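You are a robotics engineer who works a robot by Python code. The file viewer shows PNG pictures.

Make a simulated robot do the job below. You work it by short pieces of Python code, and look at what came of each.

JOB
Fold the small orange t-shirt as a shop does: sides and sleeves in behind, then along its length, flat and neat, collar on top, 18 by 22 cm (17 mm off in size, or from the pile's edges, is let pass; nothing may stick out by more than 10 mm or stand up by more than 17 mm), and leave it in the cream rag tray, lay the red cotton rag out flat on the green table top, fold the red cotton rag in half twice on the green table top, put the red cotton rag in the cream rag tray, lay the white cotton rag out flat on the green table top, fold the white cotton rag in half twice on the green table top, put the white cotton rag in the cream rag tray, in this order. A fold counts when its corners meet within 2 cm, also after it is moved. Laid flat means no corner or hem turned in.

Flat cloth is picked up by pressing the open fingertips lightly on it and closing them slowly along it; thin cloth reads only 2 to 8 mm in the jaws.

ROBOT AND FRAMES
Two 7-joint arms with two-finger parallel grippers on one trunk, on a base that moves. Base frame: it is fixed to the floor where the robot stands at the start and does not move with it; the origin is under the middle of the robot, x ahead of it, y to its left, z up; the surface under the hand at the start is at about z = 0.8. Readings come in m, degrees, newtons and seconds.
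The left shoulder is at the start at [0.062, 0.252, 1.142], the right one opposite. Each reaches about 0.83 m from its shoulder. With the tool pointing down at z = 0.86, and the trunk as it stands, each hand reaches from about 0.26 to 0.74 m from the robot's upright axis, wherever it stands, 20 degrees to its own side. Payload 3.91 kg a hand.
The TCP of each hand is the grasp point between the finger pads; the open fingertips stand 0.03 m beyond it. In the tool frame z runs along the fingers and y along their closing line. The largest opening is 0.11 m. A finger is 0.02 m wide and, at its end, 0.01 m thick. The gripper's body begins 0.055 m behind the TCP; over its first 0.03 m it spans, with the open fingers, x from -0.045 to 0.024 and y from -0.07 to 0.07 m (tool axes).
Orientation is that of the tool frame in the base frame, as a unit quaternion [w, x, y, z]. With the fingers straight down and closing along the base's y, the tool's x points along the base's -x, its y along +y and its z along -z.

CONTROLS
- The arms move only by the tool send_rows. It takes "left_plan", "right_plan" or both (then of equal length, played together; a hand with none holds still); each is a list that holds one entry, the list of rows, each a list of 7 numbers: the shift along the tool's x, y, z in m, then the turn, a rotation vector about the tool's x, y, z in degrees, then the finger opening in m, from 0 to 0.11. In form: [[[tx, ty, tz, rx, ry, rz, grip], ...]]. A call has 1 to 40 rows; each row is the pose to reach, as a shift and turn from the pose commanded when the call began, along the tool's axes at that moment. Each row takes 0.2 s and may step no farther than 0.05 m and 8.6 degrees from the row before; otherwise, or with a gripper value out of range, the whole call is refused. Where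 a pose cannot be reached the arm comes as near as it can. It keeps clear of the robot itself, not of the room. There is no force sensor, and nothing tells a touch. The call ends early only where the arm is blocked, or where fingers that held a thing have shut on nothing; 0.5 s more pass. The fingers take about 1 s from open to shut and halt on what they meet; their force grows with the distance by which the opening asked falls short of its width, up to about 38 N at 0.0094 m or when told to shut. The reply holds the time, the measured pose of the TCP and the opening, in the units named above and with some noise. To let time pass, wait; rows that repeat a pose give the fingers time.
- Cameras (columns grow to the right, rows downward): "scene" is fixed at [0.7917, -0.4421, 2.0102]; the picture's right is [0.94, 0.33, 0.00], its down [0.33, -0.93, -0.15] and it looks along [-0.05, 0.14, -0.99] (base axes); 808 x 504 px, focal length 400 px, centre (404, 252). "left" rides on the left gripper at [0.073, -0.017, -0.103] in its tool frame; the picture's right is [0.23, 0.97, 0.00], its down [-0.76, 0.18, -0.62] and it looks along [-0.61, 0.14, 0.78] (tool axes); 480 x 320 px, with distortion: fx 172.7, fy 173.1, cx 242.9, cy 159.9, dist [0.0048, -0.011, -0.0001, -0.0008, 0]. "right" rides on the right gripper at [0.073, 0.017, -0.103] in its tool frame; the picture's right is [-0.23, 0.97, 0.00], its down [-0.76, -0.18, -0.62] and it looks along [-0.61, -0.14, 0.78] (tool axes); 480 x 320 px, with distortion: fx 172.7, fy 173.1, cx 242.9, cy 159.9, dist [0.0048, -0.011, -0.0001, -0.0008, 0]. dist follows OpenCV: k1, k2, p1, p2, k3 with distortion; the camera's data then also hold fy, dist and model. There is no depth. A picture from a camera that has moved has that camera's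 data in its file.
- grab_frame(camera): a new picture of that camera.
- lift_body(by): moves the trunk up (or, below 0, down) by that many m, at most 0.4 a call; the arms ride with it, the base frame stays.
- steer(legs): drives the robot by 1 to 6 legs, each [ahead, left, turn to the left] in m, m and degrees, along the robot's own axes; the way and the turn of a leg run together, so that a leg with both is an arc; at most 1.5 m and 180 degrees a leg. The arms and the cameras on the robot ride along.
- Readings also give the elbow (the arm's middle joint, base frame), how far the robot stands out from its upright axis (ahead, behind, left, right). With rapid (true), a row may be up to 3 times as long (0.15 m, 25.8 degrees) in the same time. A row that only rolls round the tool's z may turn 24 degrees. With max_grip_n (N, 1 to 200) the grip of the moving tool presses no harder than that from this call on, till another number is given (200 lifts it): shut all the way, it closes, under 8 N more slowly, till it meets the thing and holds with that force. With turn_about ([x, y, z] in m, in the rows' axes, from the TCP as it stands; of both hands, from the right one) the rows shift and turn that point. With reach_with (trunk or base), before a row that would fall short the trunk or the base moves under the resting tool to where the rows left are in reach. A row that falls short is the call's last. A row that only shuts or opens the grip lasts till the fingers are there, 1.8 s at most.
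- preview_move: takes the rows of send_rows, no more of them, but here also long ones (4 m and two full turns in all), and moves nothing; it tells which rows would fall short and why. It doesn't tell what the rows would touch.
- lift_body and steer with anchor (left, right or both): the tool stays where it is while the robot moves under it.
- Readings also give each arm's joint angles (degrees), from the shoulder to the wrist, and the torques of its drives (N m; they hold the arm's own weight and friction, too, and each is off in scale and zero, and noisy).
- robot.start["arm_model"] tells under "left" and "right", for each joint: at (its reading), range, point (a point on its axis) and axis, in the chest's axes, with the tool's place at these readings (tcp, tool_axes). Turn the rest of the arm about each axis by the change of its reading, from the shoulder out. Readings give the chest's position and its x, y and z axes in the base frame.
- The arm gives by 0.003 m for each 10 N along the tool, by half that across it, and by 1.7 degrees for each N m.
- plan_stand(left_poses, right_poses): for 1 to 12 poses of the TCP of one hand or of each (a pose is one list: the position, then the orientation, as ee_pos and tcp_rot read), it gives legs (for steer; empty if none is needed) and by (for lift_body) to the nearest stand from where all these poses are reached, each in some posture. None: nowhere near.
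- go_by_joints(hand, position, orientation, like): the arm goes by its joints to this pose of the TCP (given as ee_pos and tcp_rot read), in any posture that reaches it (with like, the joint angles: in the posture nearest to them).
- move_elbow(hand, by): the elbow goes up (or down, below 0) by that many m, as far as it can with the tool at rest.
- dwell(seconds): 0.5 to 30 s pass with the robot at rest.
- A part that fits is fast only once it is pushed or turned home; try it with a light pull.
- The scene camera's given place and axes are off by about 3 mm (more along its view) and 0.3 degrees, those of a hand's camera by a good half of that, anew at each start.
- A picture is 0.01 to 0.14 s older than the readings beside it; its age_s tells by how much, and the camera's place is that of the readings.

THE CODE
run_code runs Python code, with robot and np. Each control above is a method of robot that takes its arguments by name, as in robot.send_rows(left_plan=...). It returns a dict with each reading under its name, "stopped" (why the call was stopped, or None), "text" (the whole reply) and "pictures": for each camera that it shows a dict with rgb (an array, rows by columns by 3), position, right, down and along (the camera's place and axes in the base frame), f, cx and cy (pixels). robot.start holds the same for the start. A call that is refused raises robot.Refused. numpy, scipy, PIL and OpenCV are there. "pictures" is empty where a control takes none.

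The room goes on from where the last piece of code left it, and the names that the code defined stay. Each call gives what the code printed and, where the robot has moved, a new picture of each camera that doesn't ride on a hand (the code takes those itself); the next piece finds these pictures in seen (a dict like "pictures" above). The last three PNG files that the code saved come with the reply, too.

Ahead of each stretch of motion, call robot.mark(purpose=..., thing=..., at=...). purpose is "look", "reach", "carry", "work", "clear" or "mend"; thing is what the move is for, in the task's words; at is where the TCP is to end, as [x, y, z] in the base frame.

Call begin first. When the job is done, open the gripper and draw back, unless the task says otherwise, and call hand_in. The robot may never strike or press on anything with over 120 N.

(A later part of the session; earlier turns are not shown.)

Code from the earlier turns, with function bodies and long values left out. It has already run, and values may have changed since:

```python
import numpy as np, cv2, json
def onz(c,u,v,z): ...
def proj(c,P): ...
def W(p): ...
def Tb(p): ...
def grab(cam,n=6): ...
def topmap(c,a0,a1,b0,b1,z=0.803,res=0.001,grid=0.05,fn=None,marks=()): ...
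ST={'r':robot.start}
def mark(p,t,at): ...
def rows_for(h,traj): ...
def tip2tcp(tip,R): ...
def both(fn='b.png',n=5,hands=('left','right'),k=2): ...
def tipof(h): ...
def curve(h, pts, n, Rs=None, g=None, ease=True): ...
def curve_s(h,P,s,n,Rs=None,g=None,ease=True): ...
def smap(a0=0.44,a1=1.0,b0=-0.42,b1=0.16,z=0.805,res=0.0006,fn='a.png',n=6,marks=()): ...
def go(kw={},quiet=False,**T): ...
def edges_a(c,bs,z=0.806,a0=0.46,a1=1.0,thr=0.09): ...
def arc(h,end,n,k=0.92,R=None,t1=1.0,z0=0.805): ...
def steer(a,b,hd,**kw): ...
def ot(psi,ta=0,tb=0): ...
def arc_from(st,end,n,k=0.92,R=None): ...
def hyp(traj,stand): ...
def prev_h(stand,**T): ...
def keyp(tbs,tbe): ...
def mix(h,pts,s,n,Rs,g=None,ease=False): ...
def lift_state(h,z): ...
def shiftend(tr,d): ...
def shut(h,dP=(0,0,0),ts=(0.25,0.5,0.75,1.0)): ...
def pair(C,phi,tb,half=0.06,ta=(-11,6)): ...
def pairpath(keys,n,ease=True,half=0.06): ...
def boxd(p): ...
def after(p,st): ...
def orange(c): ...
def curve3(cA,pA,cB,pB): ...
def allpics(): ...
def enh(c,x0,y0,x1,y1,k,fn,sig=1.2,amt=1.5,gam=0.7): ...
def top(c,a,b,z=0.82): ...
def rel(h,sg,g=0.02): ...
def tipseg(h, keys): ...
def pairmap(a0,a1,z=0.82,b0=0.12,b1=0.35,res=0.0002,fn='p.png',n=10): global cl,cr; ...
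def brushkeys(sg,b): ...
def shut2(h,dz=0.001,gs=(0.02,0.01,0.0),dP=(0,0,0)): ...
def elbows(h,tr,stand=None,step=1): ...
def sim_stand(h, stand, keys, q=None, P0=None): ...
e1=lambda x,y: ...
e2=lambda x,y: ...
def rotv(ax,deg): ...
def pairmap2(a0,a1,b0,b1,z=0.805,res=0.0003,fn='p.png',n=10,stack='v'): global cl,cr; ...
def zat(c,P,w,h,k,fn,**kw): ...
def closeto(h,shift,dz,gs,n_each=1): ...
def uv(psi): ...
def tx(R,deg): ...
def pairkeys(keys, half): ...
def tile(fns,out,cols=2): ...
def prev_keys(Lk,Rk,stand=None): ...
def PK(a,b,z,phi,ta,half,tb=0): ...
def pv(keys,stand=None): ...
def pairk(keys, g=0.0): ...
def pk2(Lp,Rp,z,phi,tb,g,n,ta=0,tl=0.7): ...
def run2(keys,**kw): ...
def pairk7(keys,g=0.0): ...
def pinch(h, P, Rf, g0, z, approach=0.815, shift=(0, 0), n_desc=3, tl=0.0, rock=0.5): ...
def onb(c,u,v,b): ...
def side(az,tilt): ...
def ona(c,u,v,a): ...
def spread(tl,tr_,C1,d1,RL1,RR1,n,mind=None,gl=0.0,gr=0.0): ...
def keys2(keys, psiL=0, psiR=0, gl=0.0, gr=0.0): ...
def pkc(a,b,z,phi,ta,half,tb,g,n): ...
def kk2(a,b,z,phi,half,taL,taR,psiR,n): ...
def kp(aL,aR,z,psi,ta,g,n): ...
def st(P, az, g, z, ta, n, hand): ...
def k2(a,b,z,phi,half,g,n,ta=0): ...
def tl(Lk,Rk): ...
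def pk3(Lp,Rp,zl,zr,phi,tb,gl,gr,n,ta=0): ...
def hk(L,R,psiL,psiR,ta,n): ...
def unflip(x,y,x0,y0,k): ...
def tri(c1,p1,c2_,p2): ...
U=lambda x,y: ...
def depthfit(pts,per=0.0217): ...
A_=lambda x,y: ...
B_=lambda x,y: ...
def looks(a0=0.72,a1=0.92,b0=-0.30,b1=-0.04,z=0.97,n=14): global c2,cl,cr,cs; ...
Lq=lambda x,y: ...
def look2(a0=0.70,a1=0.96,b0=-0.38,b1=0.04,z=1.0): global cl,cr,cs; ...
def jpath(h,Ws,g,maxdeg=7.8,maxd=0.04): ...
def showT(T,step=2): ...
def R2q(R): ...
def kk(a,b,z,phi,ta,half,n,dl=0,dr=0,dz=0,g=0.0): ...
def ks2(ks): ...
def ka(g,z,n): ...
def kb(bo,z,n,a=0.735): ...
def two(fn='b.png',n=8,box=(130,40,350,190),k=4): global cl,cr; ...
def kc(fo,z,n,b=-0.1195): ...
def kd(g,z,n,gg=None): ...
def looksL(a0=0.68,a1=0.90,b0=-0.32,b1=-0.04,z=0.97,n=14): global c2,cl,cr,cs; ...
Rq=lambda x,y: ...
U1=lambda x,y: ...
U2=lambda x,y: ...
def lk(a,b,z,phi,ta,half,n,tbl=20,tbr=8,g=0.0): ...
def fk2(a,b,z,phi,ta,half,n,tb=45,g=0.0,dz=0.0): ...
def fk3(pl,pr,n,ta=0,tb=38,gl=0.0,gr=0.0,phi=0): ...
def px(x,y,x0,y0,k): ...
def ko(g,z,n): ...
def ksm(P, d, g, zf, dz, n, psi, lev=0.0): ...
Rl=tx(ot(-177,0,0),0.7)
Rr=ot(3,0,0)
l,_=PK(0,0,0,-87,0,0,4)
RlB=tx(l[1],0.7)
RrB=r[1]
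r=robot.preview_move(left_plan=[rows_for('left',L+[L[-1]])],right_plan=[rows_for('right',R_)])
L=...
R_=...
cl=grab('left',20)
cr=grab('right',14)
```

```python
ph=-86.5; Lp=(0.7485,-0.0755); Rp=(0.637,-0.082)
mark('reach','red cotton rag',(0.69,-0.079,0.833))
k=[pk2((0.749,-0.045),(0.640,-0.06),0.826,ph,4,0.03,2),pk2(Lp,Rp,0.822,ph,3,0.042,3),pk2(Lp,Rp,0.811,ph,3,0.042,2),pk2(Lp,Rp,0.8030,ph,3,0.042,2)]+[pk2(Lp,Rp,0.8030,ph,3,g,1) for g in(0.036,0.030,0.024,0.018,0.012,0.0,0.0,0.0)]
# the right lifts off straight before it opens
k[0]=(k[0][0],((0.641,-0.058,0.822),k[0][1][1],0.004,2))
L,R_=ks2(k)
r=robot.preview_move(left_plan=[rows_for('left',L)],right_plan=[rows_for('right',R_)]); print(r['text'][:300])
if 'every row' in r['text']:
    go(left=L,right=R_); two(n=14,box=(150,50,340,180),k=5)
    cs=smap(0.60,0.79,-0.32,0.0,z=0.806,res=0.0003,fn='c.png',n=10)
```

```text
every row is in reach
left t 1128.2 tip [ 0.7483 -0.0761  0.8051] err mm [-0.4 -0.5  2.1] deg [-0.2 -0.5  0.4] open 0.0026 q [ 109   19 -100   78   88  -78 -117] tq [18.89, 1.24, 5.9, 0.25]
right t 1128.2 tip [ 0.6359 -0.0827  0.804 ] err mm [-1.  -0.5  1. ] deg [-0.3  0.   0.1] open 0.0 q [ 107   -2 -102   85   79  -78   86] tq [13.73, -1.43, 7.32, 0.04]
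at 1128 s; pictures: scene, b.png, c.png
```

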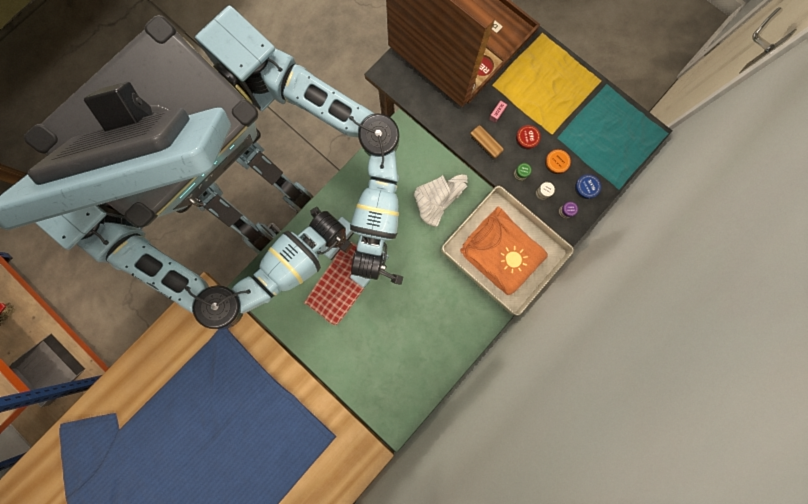

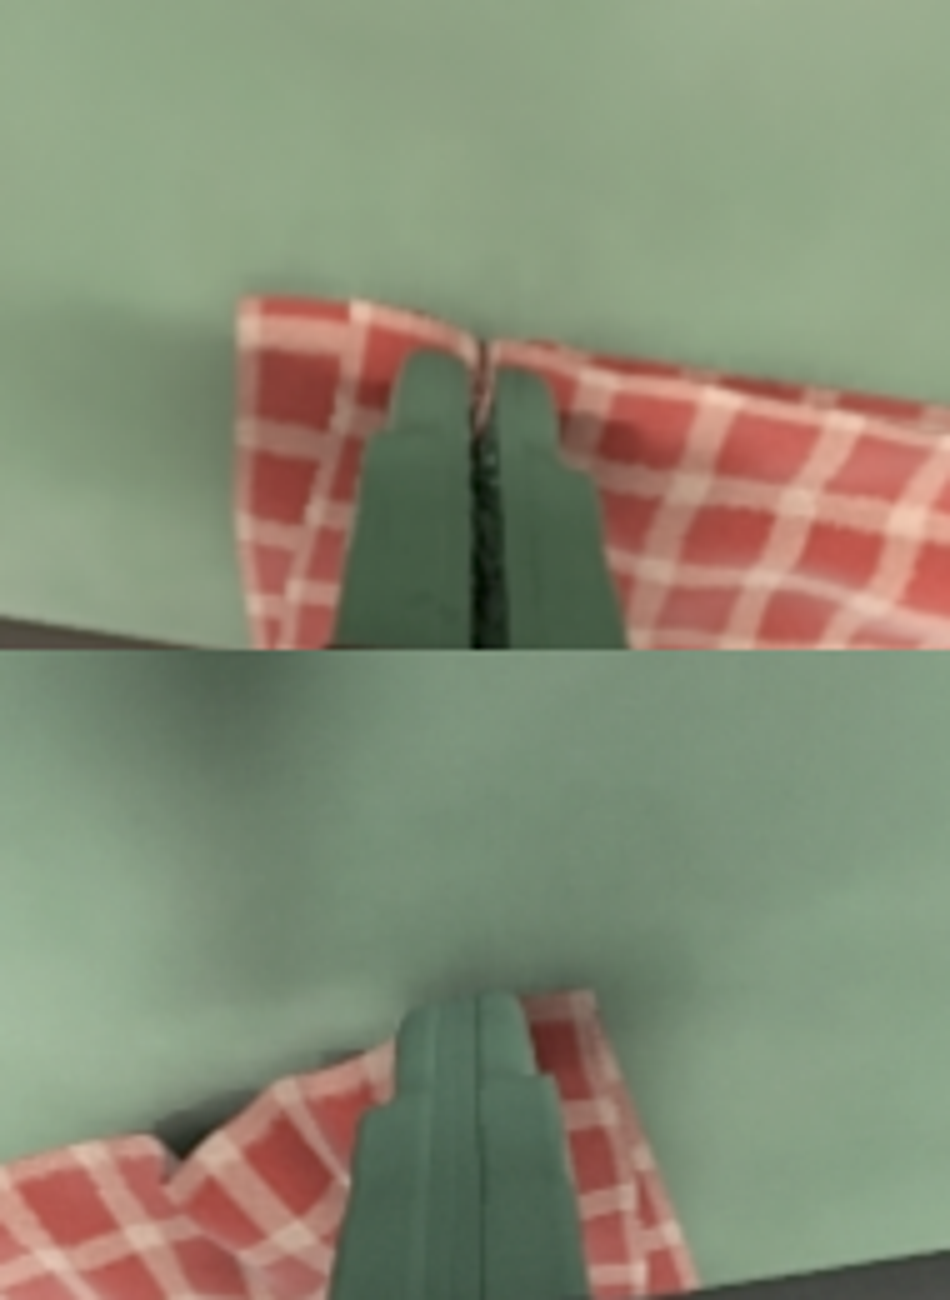

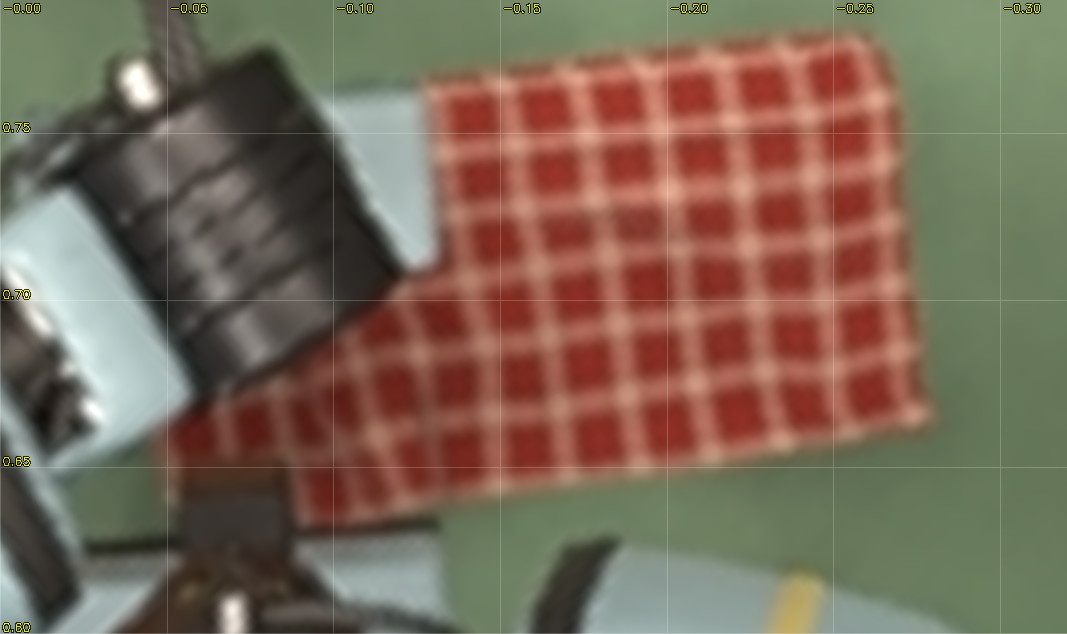

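```python
cl=grab('left',50); cr=grab('right',30)
enh(cl,190,98,280,150,13,'a.png',amt=0.9,gam=0.75)
topmap(cl,0.71,0.78,-0.16,-0.02,z=0.804,res=0.00013,grid=0.01,fn='c.png')
topmap(cr,0.61,0.70,-0.19,-0.03,z=0.804,res=0.00015,grid=0.01,fn='b.png')
print(ST['r']['text'])
```

```text
time: 1128.2
left_ee_pos: [0.6596, -0.3643, 0.8351]
left_tcp_rot: [-0.008, 0.986, -0.167, -0.021]
left_opening: 0.0026
left_joint angles: [108.7, 19.3, -100.3, 77.9, 88.0, -77.8, -116.9]
left_joint torques: [18.89, 1.24, 5.9, 0.25, -0.08, -0.2, -0.09]
left_elbow: [0.6011, -0.077, 1.0999]
right_ee_pos: [0.5511, -0.3249, 0.834]
right_tcp_rot: [0.025, 0.169, 0.985, -0.007]
right_opening: 0.0
right_joint angles: [107.4, -1.8, -101.7, 85.4, 79.3, -78.1, 85.9]
right_joint torques: [13.73, -1.43, 7.32, 0.04, -0.03, -0.05, -0.13]
right_elbow: [0.3921, -0.5822, 1.0911]
left joints allow a turn about the tool's z of: [50.0, -290.0]
right joints allow a turn about the tool's z of: [90.0, -250.0]
trunk travel left (down, up): [-0.409, 0.105]
robot x, y, heading: [0.1186, -0.2321, -23.0]
stands out: [0.65, 0.29, 0.41, 0.31]
chest position: [0.1579, -0.2511, 1.1549]
chest axes: [[0.8272, -0.3537, -0.4366], [0.3931, 0.9195, 0.0001], [0.4014, -0.1717, 0.8997]]
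at 1128 s; pictures: a.png, c.png, b.png
```

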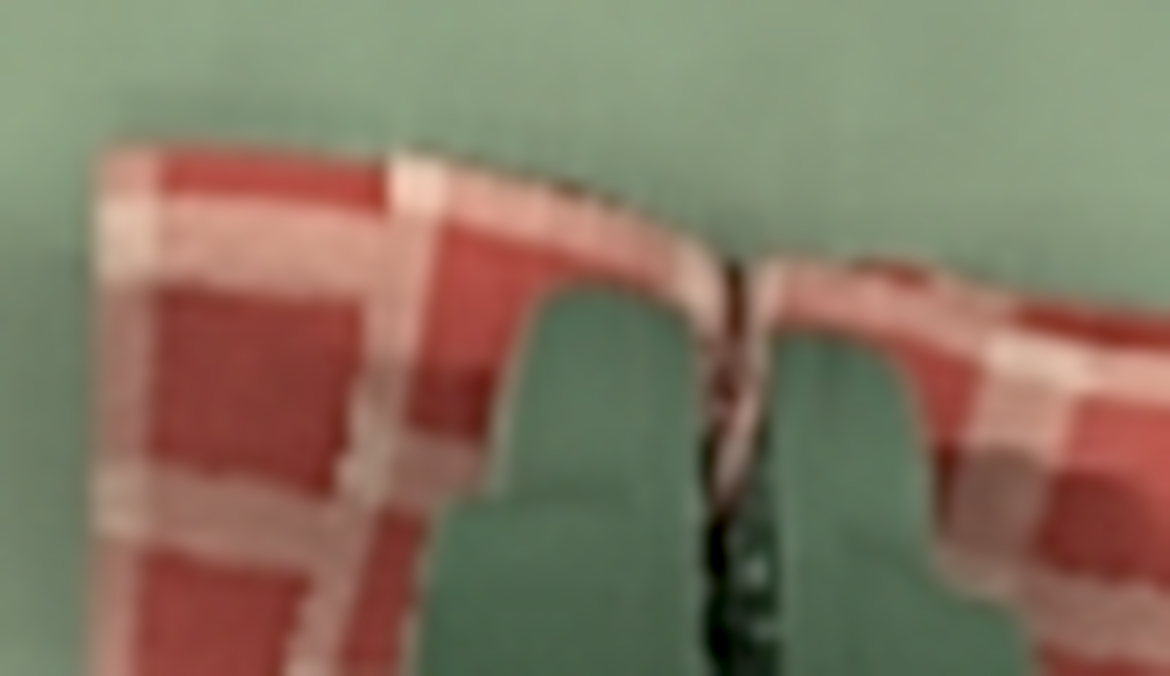

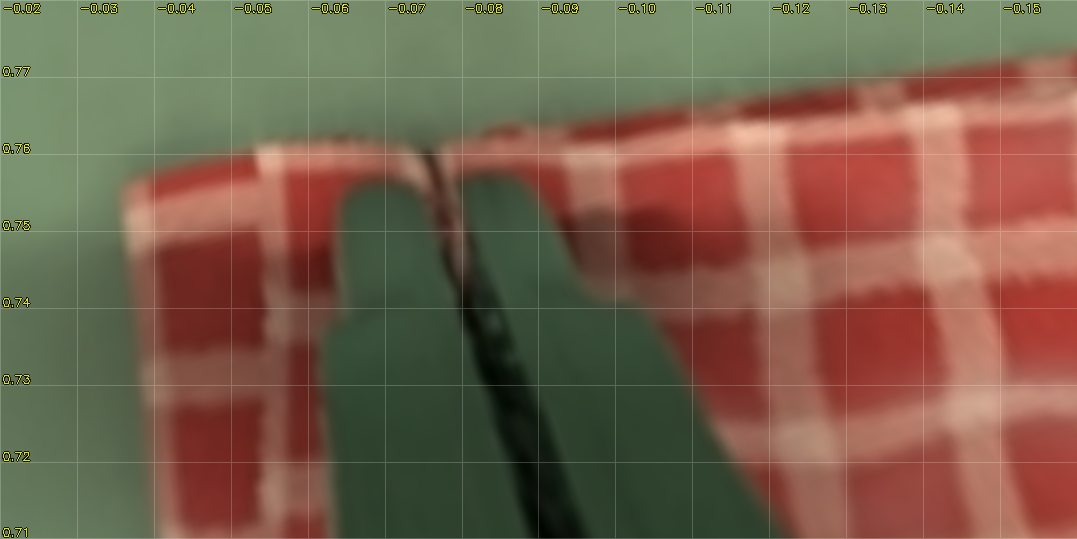

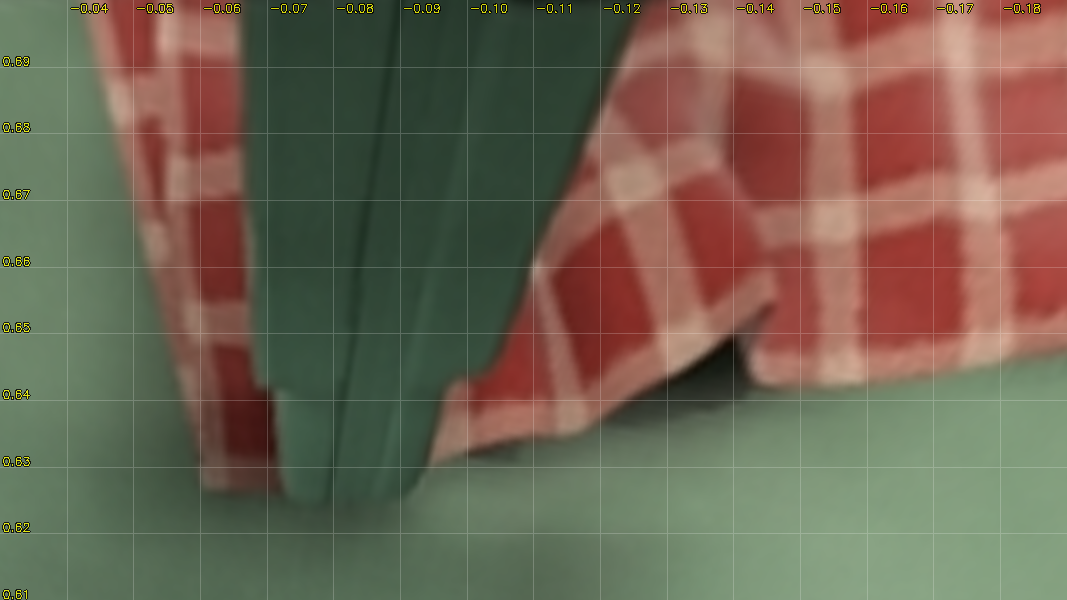

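```python
mark('mend','red cotton rag',(0.637,-0.082,0.832))
Rr0=pk2(Lp,Rp,0.803,ph,3,0,1)[1][1]
def kr(g,z,th,n,b=Rp[1],a=Rp[0]): return ((a,b,z),rotv([1,0,0],th)@Rr0,g,n)
R_=tipseg('right',[kr(g,0.803-0.0001*i,-0.3,1) for i,g in enumerate((0.012,0.02,0.028,0.036,0.043))]+[kr(0.043,0.8026,-0.3,1)])
go(right=R_)
cr=grab('right',14)
topmap(cr,0.61,0.70,-0.19,-0.03,z=0.804,res=0.00015,grid=0.01,fn='b.png')
```

```text
right t 1129.7 tip [ 0.6363 -0.0825  0.8038] err mm [-0.7 -0.7  1.2] deg [ 0.2 -0.   0.1] open 0.0427 q [ 107   -2 -102   86   79  -78   86] tq [12.82, -1.51, 6.91, 0.47]
at 1130 s; pictures: scene, b.png
```

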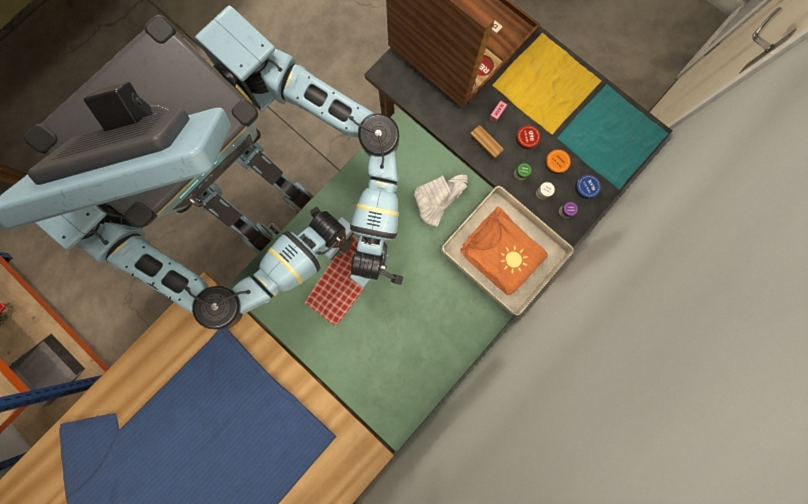

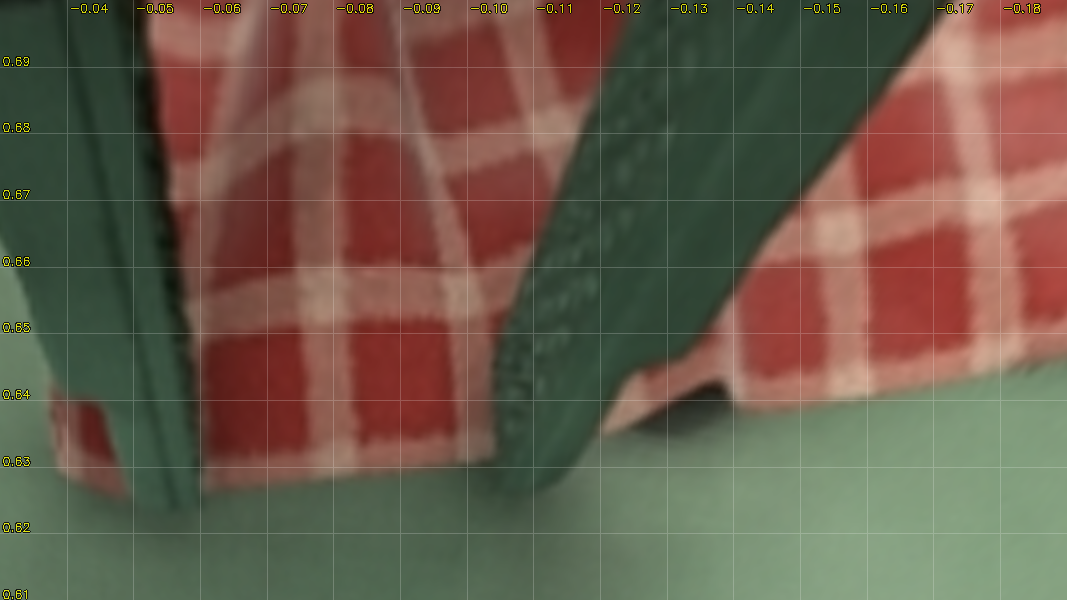

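```python
R_=tipseg('right',[kr(0.043,0.8010,0.45,2)]+[kr(g,0.8010+0.00005*i,0.45+0.12*i,1,a=Rp[0]+0.0003*i) for i,g in enumerate((0.037,0.031,0.025))]+[kr(0.025,0.8011,0.7,1,a=Rp[0]+0.0006)])
go(right=R_)
cr=grab('right',14)
topmap(cr,0.61,0.70,-0.19,-0.03,z=0.804,res=0.00015,grid=0.01,fn='b.png')
enh(cr,170,80,290,160,9,'a.png',amt=0.8,gam=0.7)
```

```text
right t 1131.2 tip [ 0.6361 -0.0823  0.8035] err mm [-1.4 -0.3  2.4] deg [0.  0.1 0. ] open 0.025 q [ 107   -1 -102   86   79  -77   86] tq [12.37, -0.93, 6.25, -0.57]
at 1131 s; pictures: scene, b.png, a.png
```

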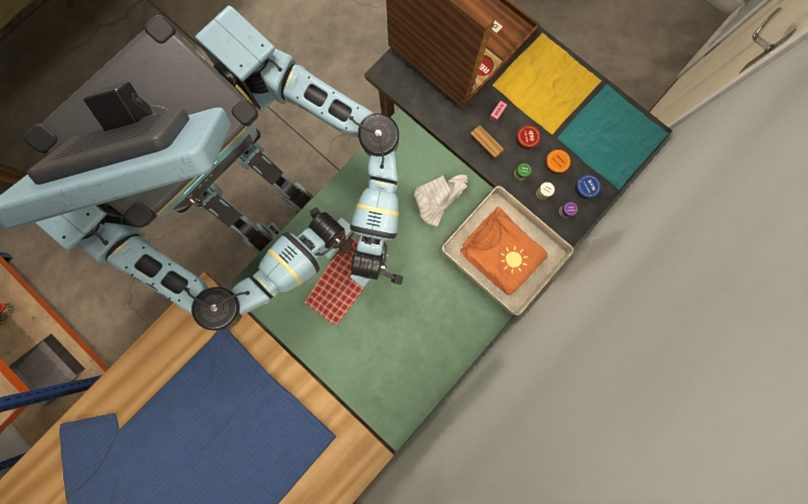

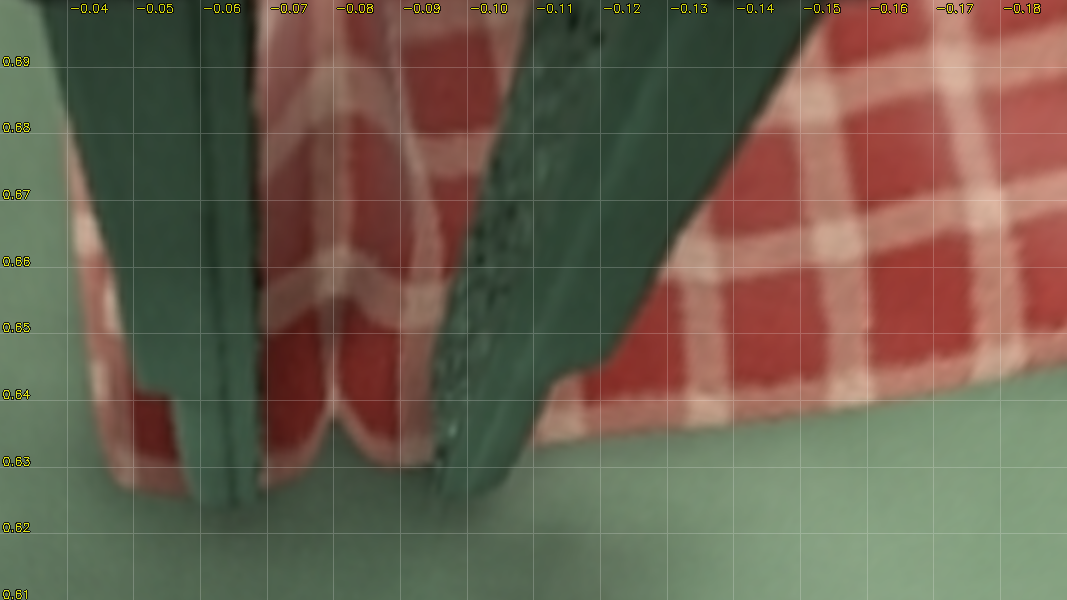

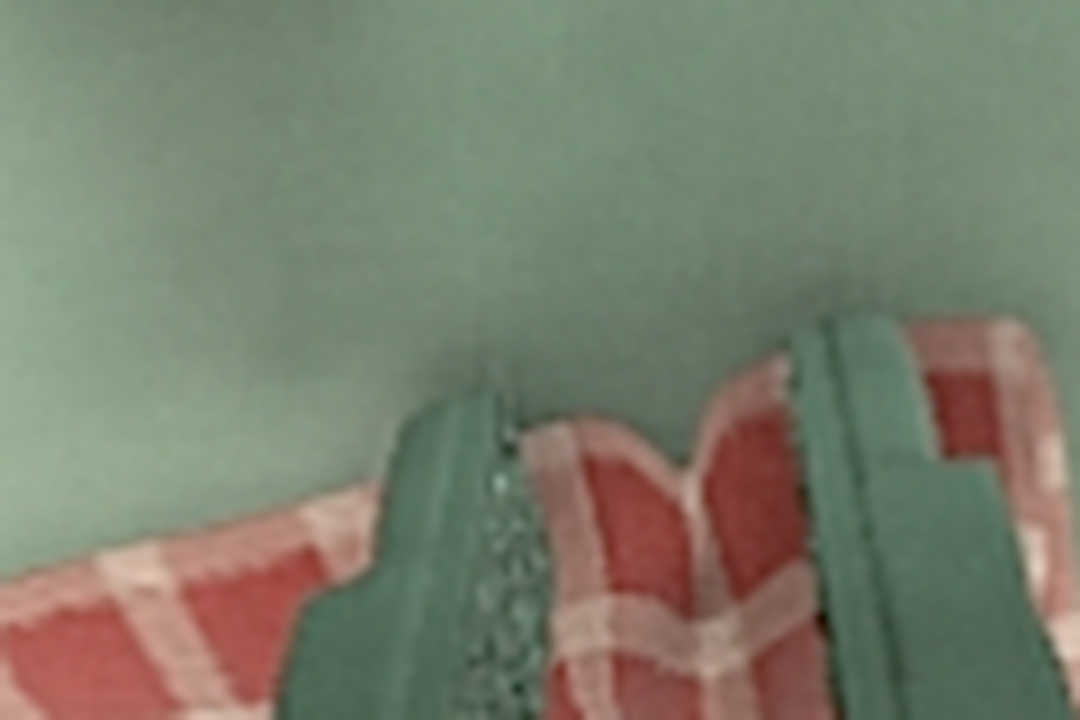

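```python
R_=tipseg('right',[kr(0.018,0.8013,0.6,1,a=Rp[0]+0.001),kr(0.012,0.8016,0.45,1,a=Rp[0]+0.0005),kr(0.0,0.802,0.3,1),kr(0.0,0.8026,0.1,2)])
go(right=R_)
print(ST['r']['left_opening'],ST['r']['right_opening'])
mark('work','red cotton rag',(0.69,-0.115,0.905))
hf=np.linalg.norm(np.array(Lp)-np.array(Rp))/2; print(hf)
k=[pk2((Lp[0],Lp[1]-0.003),(Rp[0],Rp[1]-0.003),0.83,ph,3,0.0,2),pkc(0.694,-0.10,0.875,ph,0,hf,3,0.0,3)]
run2(k); two(box=(90,20,390,190),k=3)
```

```text
right t 1132.4 tip [ 0.6366 -0.0825  0.8035] err mm [-0.3 -0.7  0.9] deg [0.4 0.1 0.1] open 0.0 q [ 107   -1 -102   86   79  -78   86] tq [13.08, -0.39, 6.72, -0.07]
0.0026 0.0
0.055844650594304934
left t 1133.8 tip [ 0.7499 -0.0962  0.8747] err mm [-0.   0.4 -0.3] deg [ 0.  -0.3  0.3] open 0.0026 q [ 114   17  -97   79   92  -84 -115] tq [21.83, 1.32, 8.39, 0.19]
right t 1133.8 tip [ 0.6376 -0.1044  0.8753] err mm [-0.6 -1.2  0.3] deg [0.4 0.1 0.3] open 0.0 q [114   4 -97  93  85 -83  86] tq [14.19, 0.54, 8.22, -0.47]
at 1134 s; pictures: scene, b.png
```

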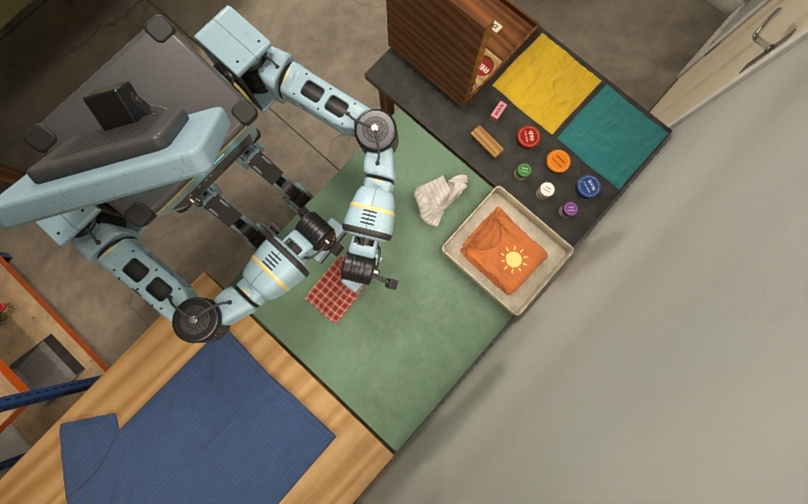

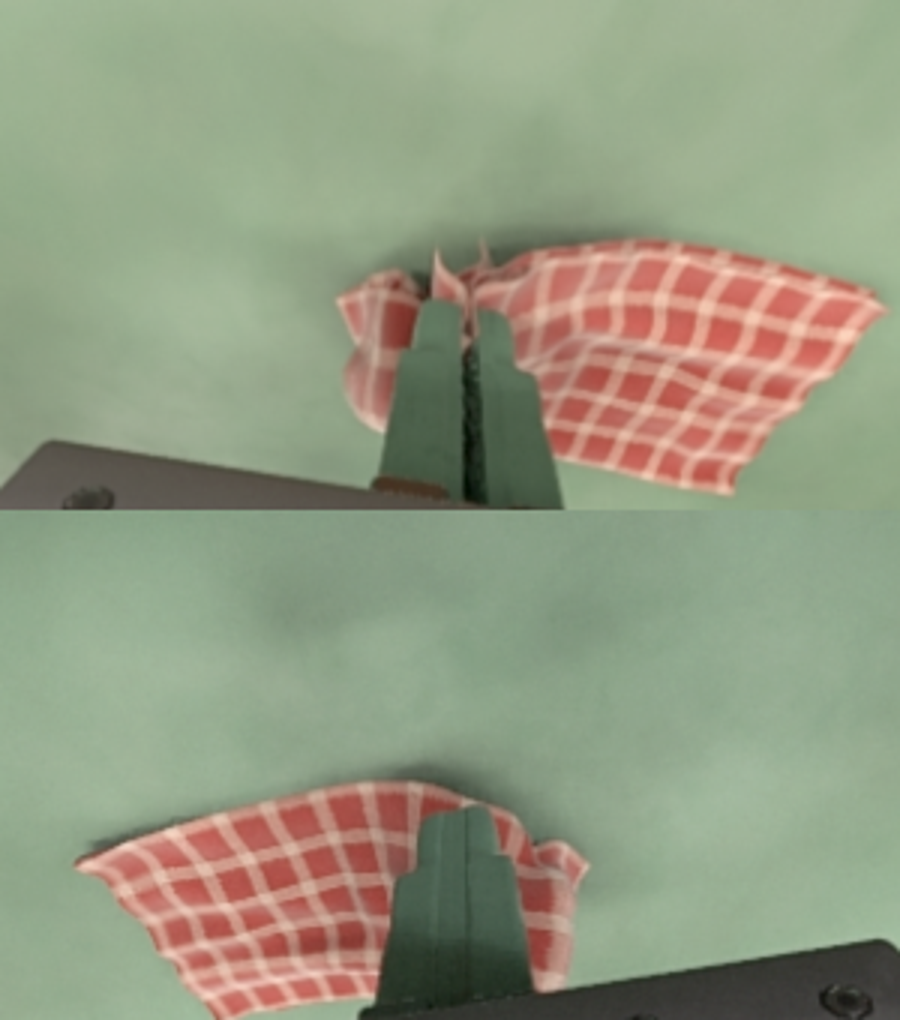

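```python
mark('mend','red cotton rag',(0.7485,-0.0755,0.835))
kl=[pk2((Lp[0],Lp[1]-0.001),Rp,0.83,ph,3,0.0,3)[0],pk2((Lp[0],Lp[1]+0.001),Rp,0.8045,ph,3,0.0,3)[0]]
kr_=[((0.634,-0.09,0.86),Rr0,0.03,3),((0.634,-0.084,0.84),Rr0,0.044,3)]
go(left=tipseg('left',kl),right=tipseg('right',kr_))
cr=grab('right',20); cl=grab('left',20)
topmap(cr,0.61,0.74,-0.19,-0.02,z=0.804,res=0.00016,grid=0.01,fn='b.png')
topmap(cl,0.68,0.80,-0.30,-0.01,z=0.804,res=0.00022,grid=0.01,fn='a.png')
```

```text
left t 1135.5 tip [ 0.7485 -0.0747  0.806 ] err mm [-0.2 -0.1  1.5] deg [-0.2 -0.4  0.3] open 0.0026 q [ 108   20  -99   78   87  -78 -117] tq [18.99, 1.41, 6.22, 0.93]
right t 1135.5 tip [ 0.6337 -0.0846  0.84  ] err mm [-0.4 -0.5  0. ] deg [-0.1 -0.2  0.2] open 0.0437 q [110  -1 -99  88  82 -81  87] tq [13.58, -0.78, 7.58, -0.06]
at 1136 s; pictures: scene, b.png, a.png
```

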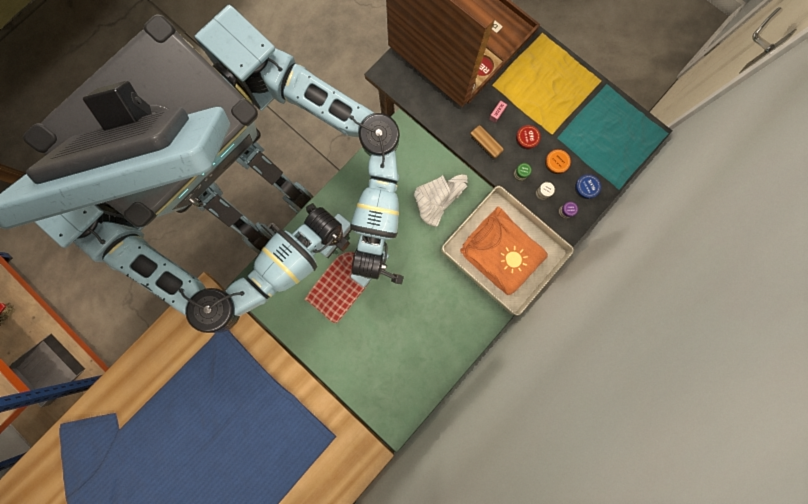

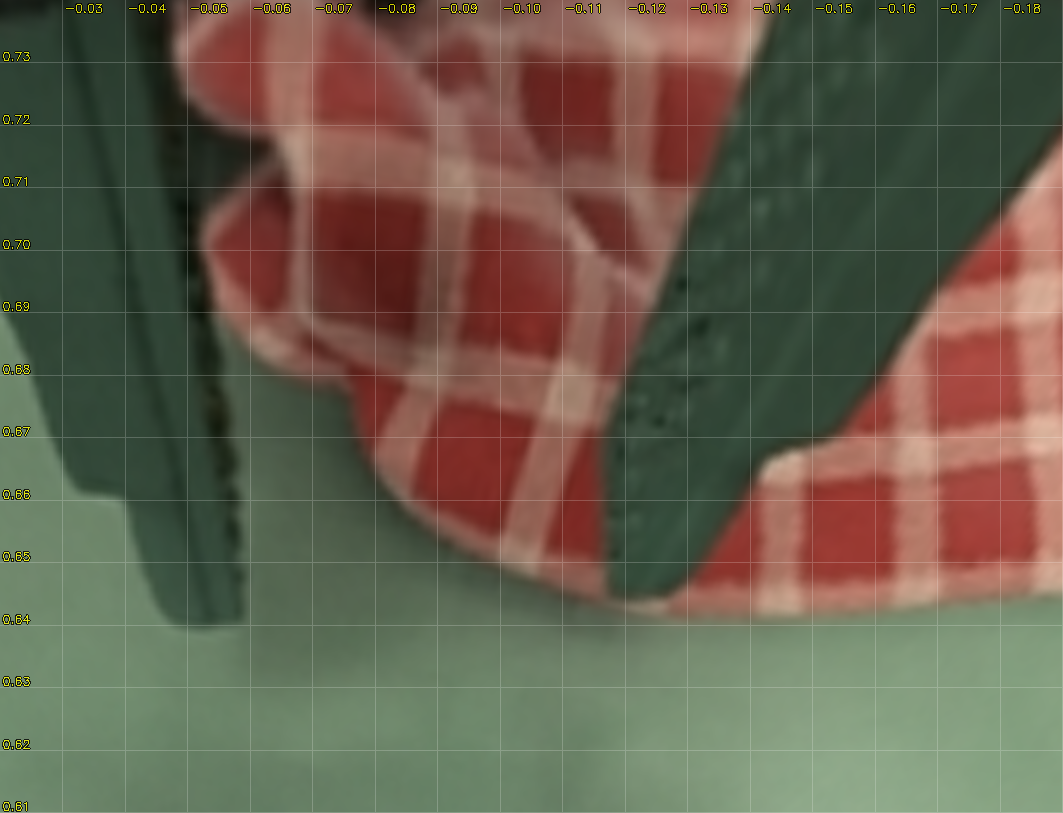

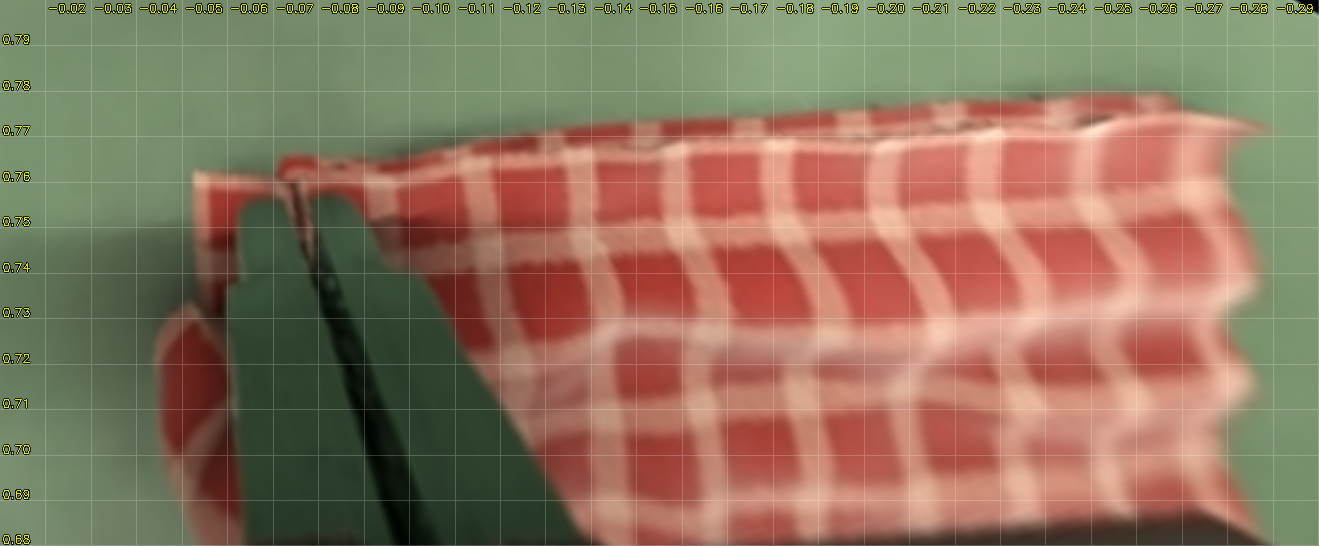

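```python
mark('mend','red cotton rag',(0.77,-0.085,0.836))
def kL(a,b,z,n,p=ph,ta=0,tb=3): return pk2((a,b),Rp,z,p,tb,0.0,n,ta=ta)[0]
L=tipseg('left',[kL(0.742,-0.072,0.835,2),kL(0.722,-0.066,0.875,3),kL(0.722,-0.066,0.875,1)])
R_=tipseg('right',[((0.60,-0.10,0.86),Rr0,0.044,4)])
go(left=L,right=R_)
cr=grab('right',14); cl=grab('left',14)
two(box=(130,40,350,190),k=4)
```

```text
left t 1137.0 tip [ 0.7214 -0.066   0.8749] err mm [-0.5 -0.  -0.1] deg [0.1 0.2 0.3] open 0.0026 q [ 115   25  -98   89   92  -84 -112] tq [20.18, 0.55, 8.42, -0.03]
right t 1137.0 tip [ 0.6    -0.1014  0.8605] err mm [-0.  -1.4  0.5] deg [-0.1 -0.2  0.2] open 0.0437 q [113   3 -99  99  83 -82  94] tq [12.9, -0.8, 7.79, -0.38]
at 1137 s; pictures: scene, b.png
```

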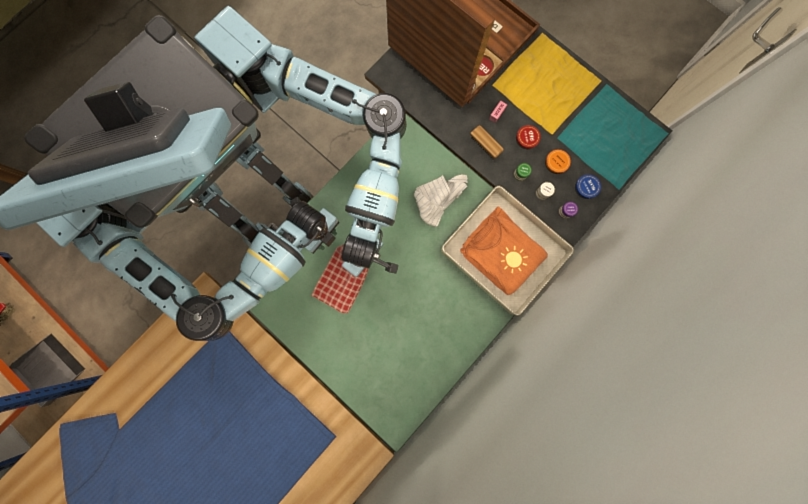

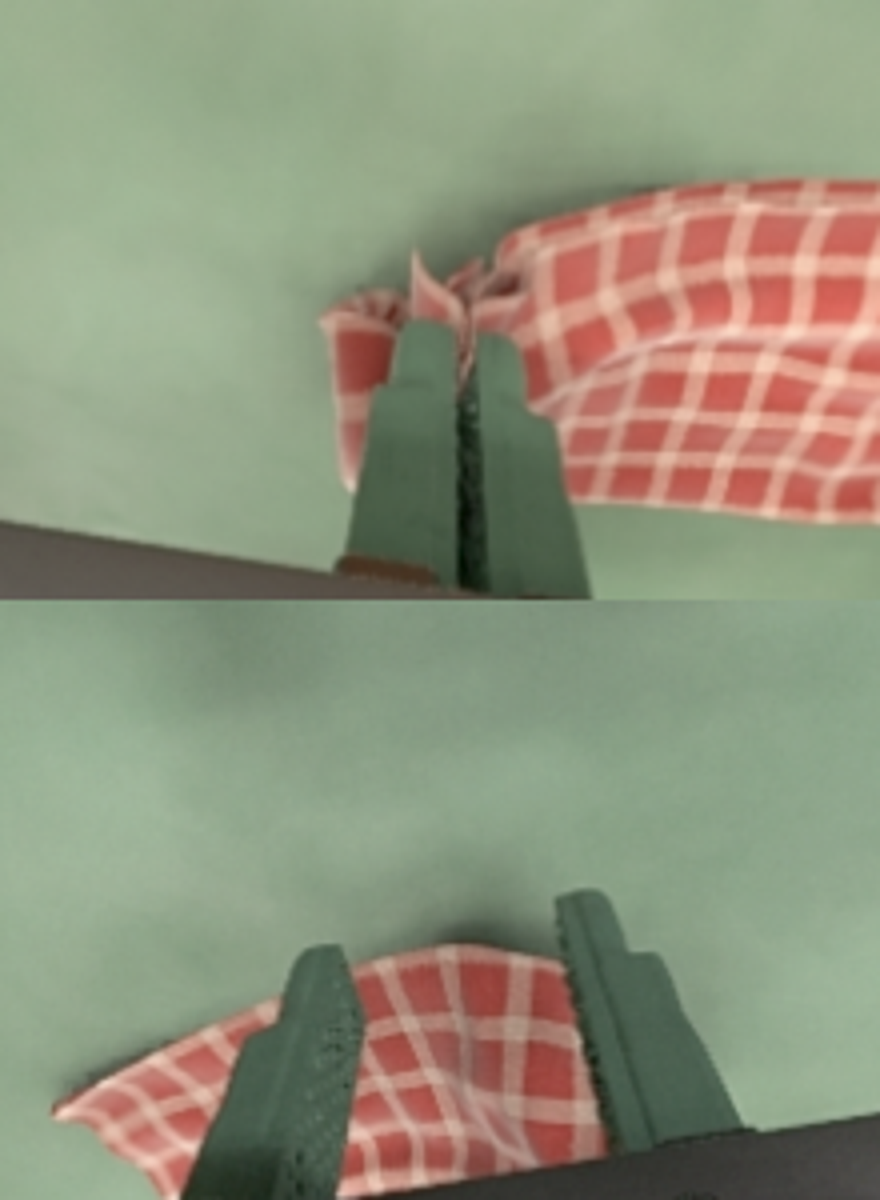

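```python
cr=grab('right',30); cl=grab('left',40); cs=grab('scene',14)
enh(cl,195,88,290,160,12,'a.png',amt=0.9,gam=0.75)
enh(cr,130,90,340,200,6,'b.png',amt=0.7,gam=0.75)
topmap(cs,0.58,0.80,-0.30,0.02,z=0.81,res=0.0003,grid=0.02,fn='c.png')
print(Tb(cl['position']),Tb(cr['position']))
```

```text
[ 0.7997 -0.0459  1.0038] [ 0.5202 -0.089   0.989 ]
at 1137 s; pictures: a.png, b.png, c.png
```

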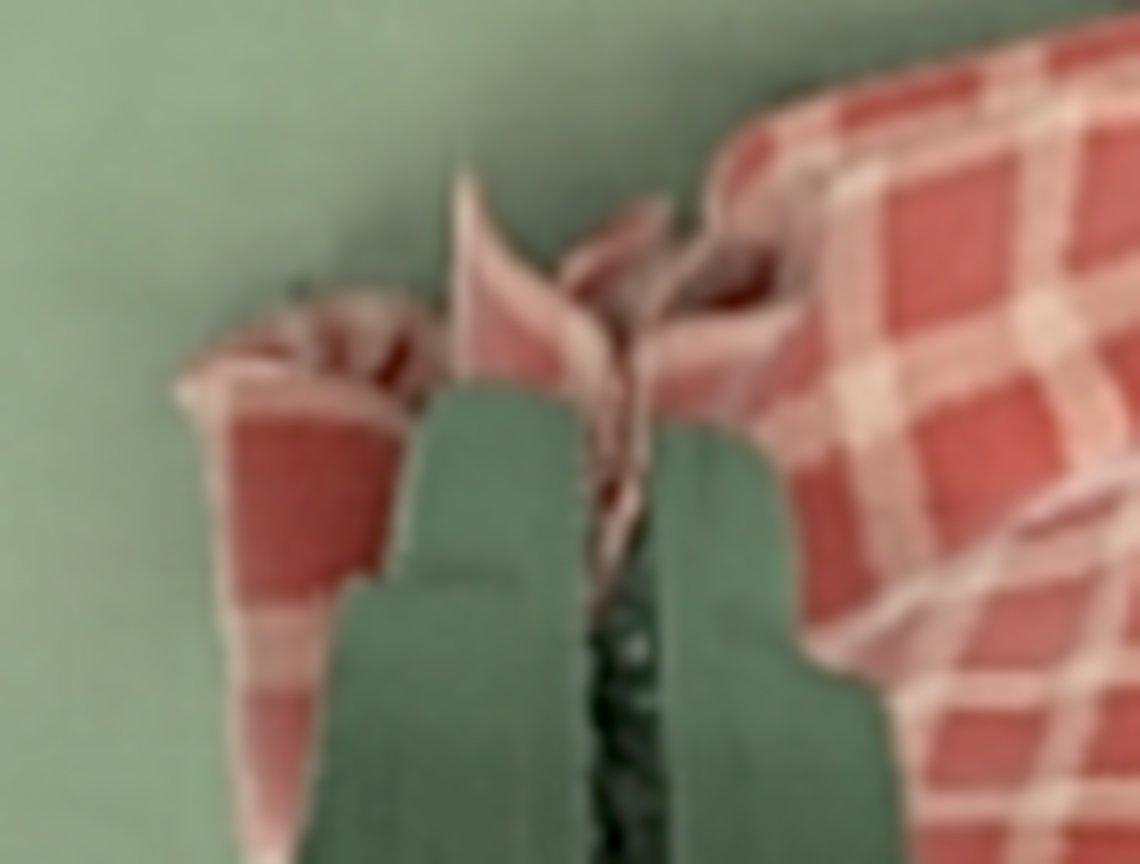

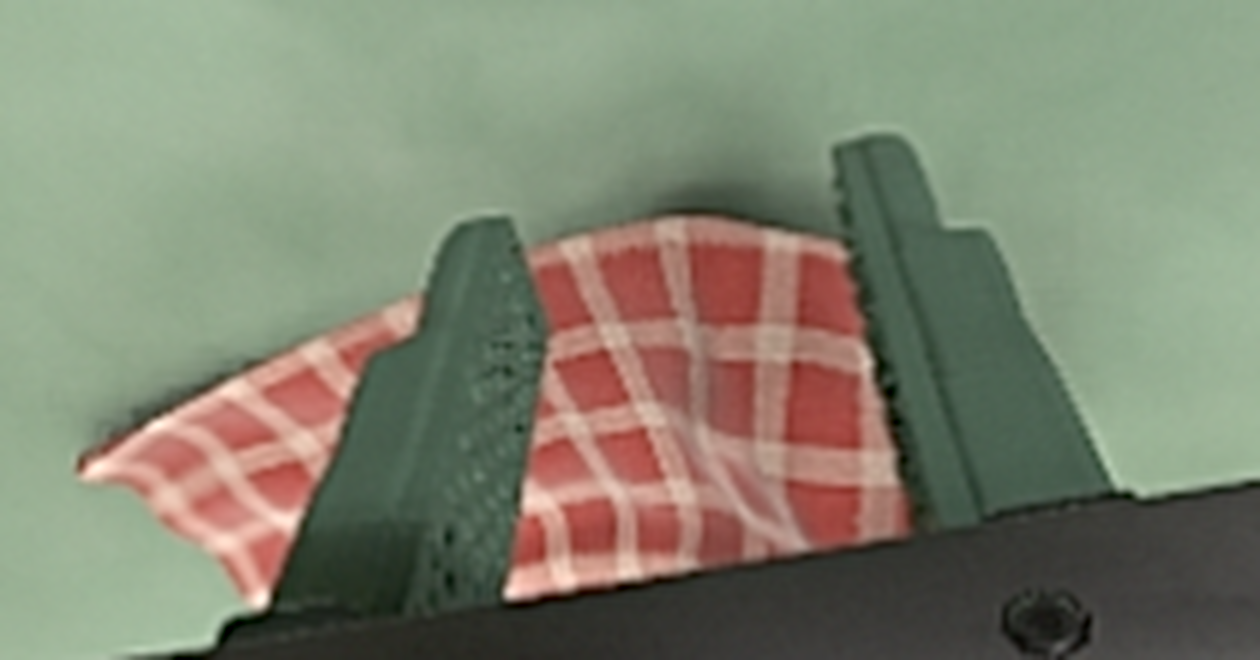

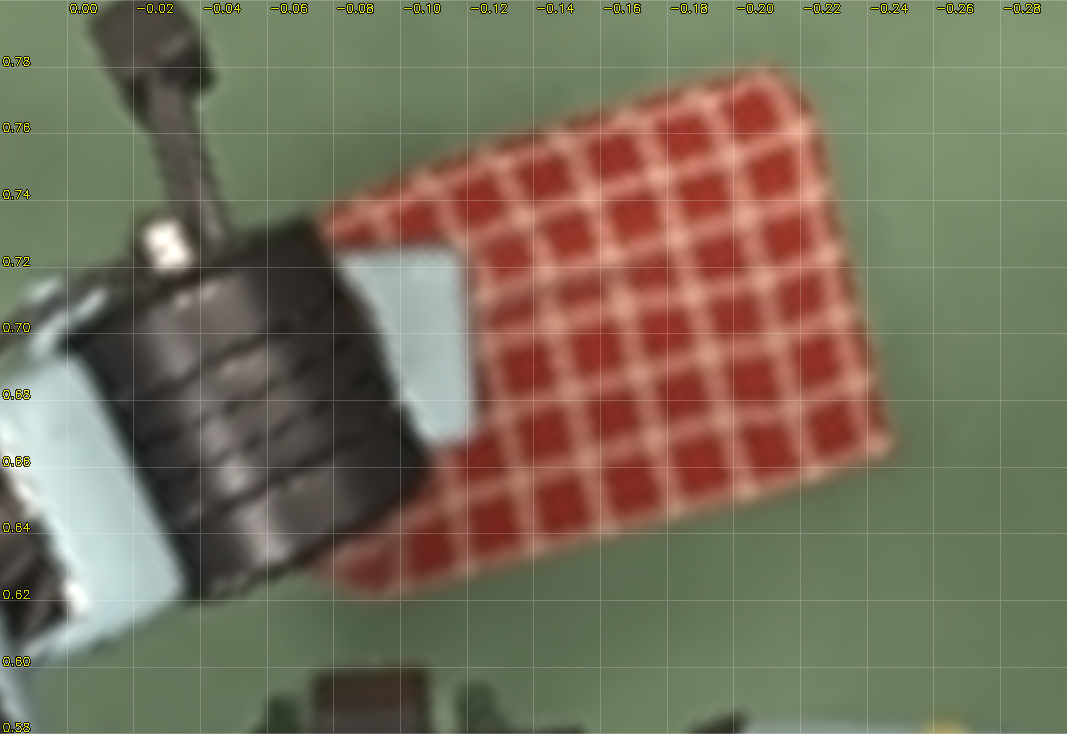

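```python
for q in[(680,215),(780,228),(850,245),(580,238),(420,295),(700,440),(800,545)]:
    u=px(*q,130,90,6); print(q,[Tb(onz(cr,*u,z)).round(3).tolist() for z in(0.803,0.815,0.83)])
print(tri(cr,px(680,215,130,90,6),cs,proj(cs,W(np.array([0.620,-0.093,0.81])))))
print(tri(cr,px(580,238,130,90,6),cs,proj(cs,W(np.array([0.623,-0.117,0.81])))))
topmap(cr,0.60,0.72,-0.18,-0.03,z=0.81,res=0.00016,grid=0.01,fn='b.png')
```

```text
(680, 215) [[0.628, -0.105, 0.803], [0.621, -0.104, 0.815], [0.613, -0.103, 0.83]]
(780, 228) [[0.635, -0.086, 0.803], [0.627, -0.086, 0.815], [0.618, -0.086, 0.83]]
(850, 245) [[0.641, -0.072, 0.803], [0.633, -0.073, 0.815], [0.624, -0.074, 0.83]]
(580, 238) [[0.63, -0.127, 0.803], [0.623, -0.124, 0.815], [0.614, -0.121, 0.83]]
(420, 295) [[0.638, -0.164, 0.803], [0.631, -0.159, 0.815], [0.621, -0.153, 0.83]]
(700, 440) [[0.691, -0.111, 0.803], [0.68, -0.11, 0.815], [0.666, -0.108, 0.83]]
(800, 545) [[0.733, -0.09, 0.803], [0.719, -0.09, 0.815], [0.702, -0.09, 0.83]]
(array([ 0.6209, -0.0987,  0.8167]), np.float64(0.0113))
(array([ 0.6234, -0.1206,  0.8155]), np.float64(0.0075))
at 1137 s; pictures: b.png
```

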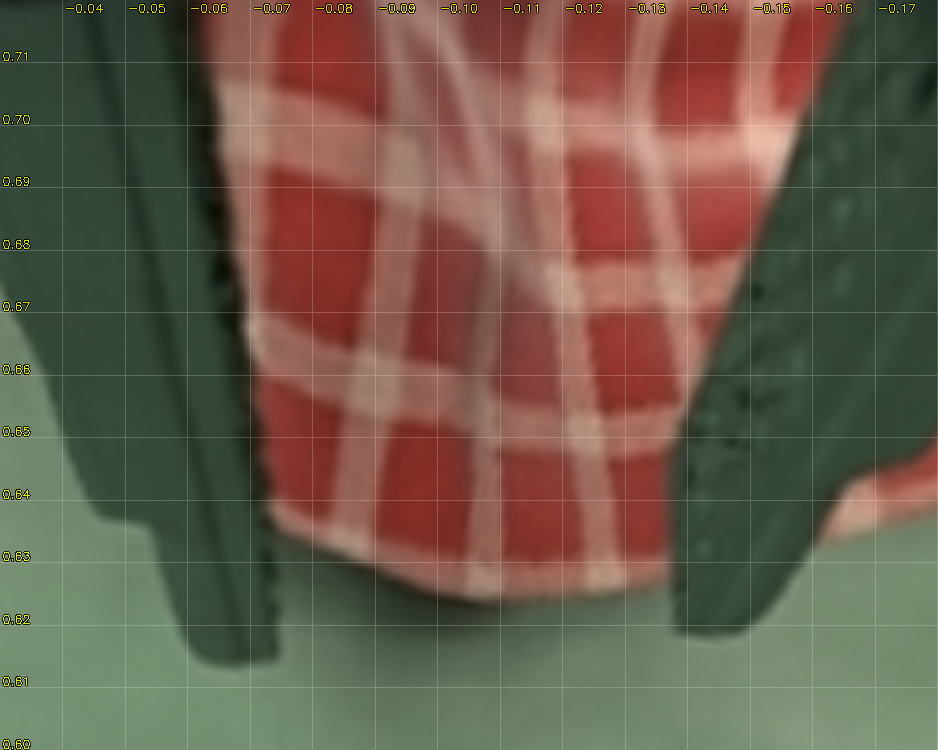

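```python
mark('mend','red cotton rag',(0.79,-0.055,0.868))
L=tipseg('left',[kL(0.745,-0.068,0.885,2),kL(0.775,-0.07,0.872,3),kL(0.80,-0.062,0.848,3,p=-92),kL(0.805,-0.055,0.838,2,p=-94,ta=-12)])
R_=tipseg('right',[((0.62,-0.085,0.87),Rr0,0.044,4),((0.665,-0.07,0.865),Rr0,0.044,6)])
r=robot.preview_move(left_plan=[rows_for('left',L)],right_plan=[rows_for('right',R_)]); print(r['text'][:300])
if 'every row' in r['text']:
    go(left=L,right=R_)
    cr=grab('right',20); cl=grab('left',20); cs=grab('scene',10)
    enh(cl,180,70,300,170,9,'a.png',amt=0.9,gam=0.75)
    topmap(cr,0.64,0.80,-0.18,0.02,z=0.806,res=0.0002,grid=0.01,fn='b.png')
    topmap(cs,0.60,0.85,-0.30,0.04,z=0.81,res=0.0003,grid=0.02,fn='c.png')
```

```text
every row is in reach
left t 1139.5 tip [ 0.8047 -0.0548  0.8379] err mm [-0.3  0.2 -0.1] deg [0.  0.1 0.1] open 0.0026 q [ 112    8 -103   58   88  -88 -134] tq [23.25, 1.32, 6.25, -0.29]
right t 1139.5 tip [ 0.6646 -0.0709  0.8654] err mm [-0.5 -0.9  0.4] deg [-0.  -0.2  0.2] open 0.0437 q [112  -4 -97  80  85 -82  81] tq [14.52, -0.77, 7.37, -0.47]
at 1139 s; pictures: scene, a.png, b.png, c.png
```

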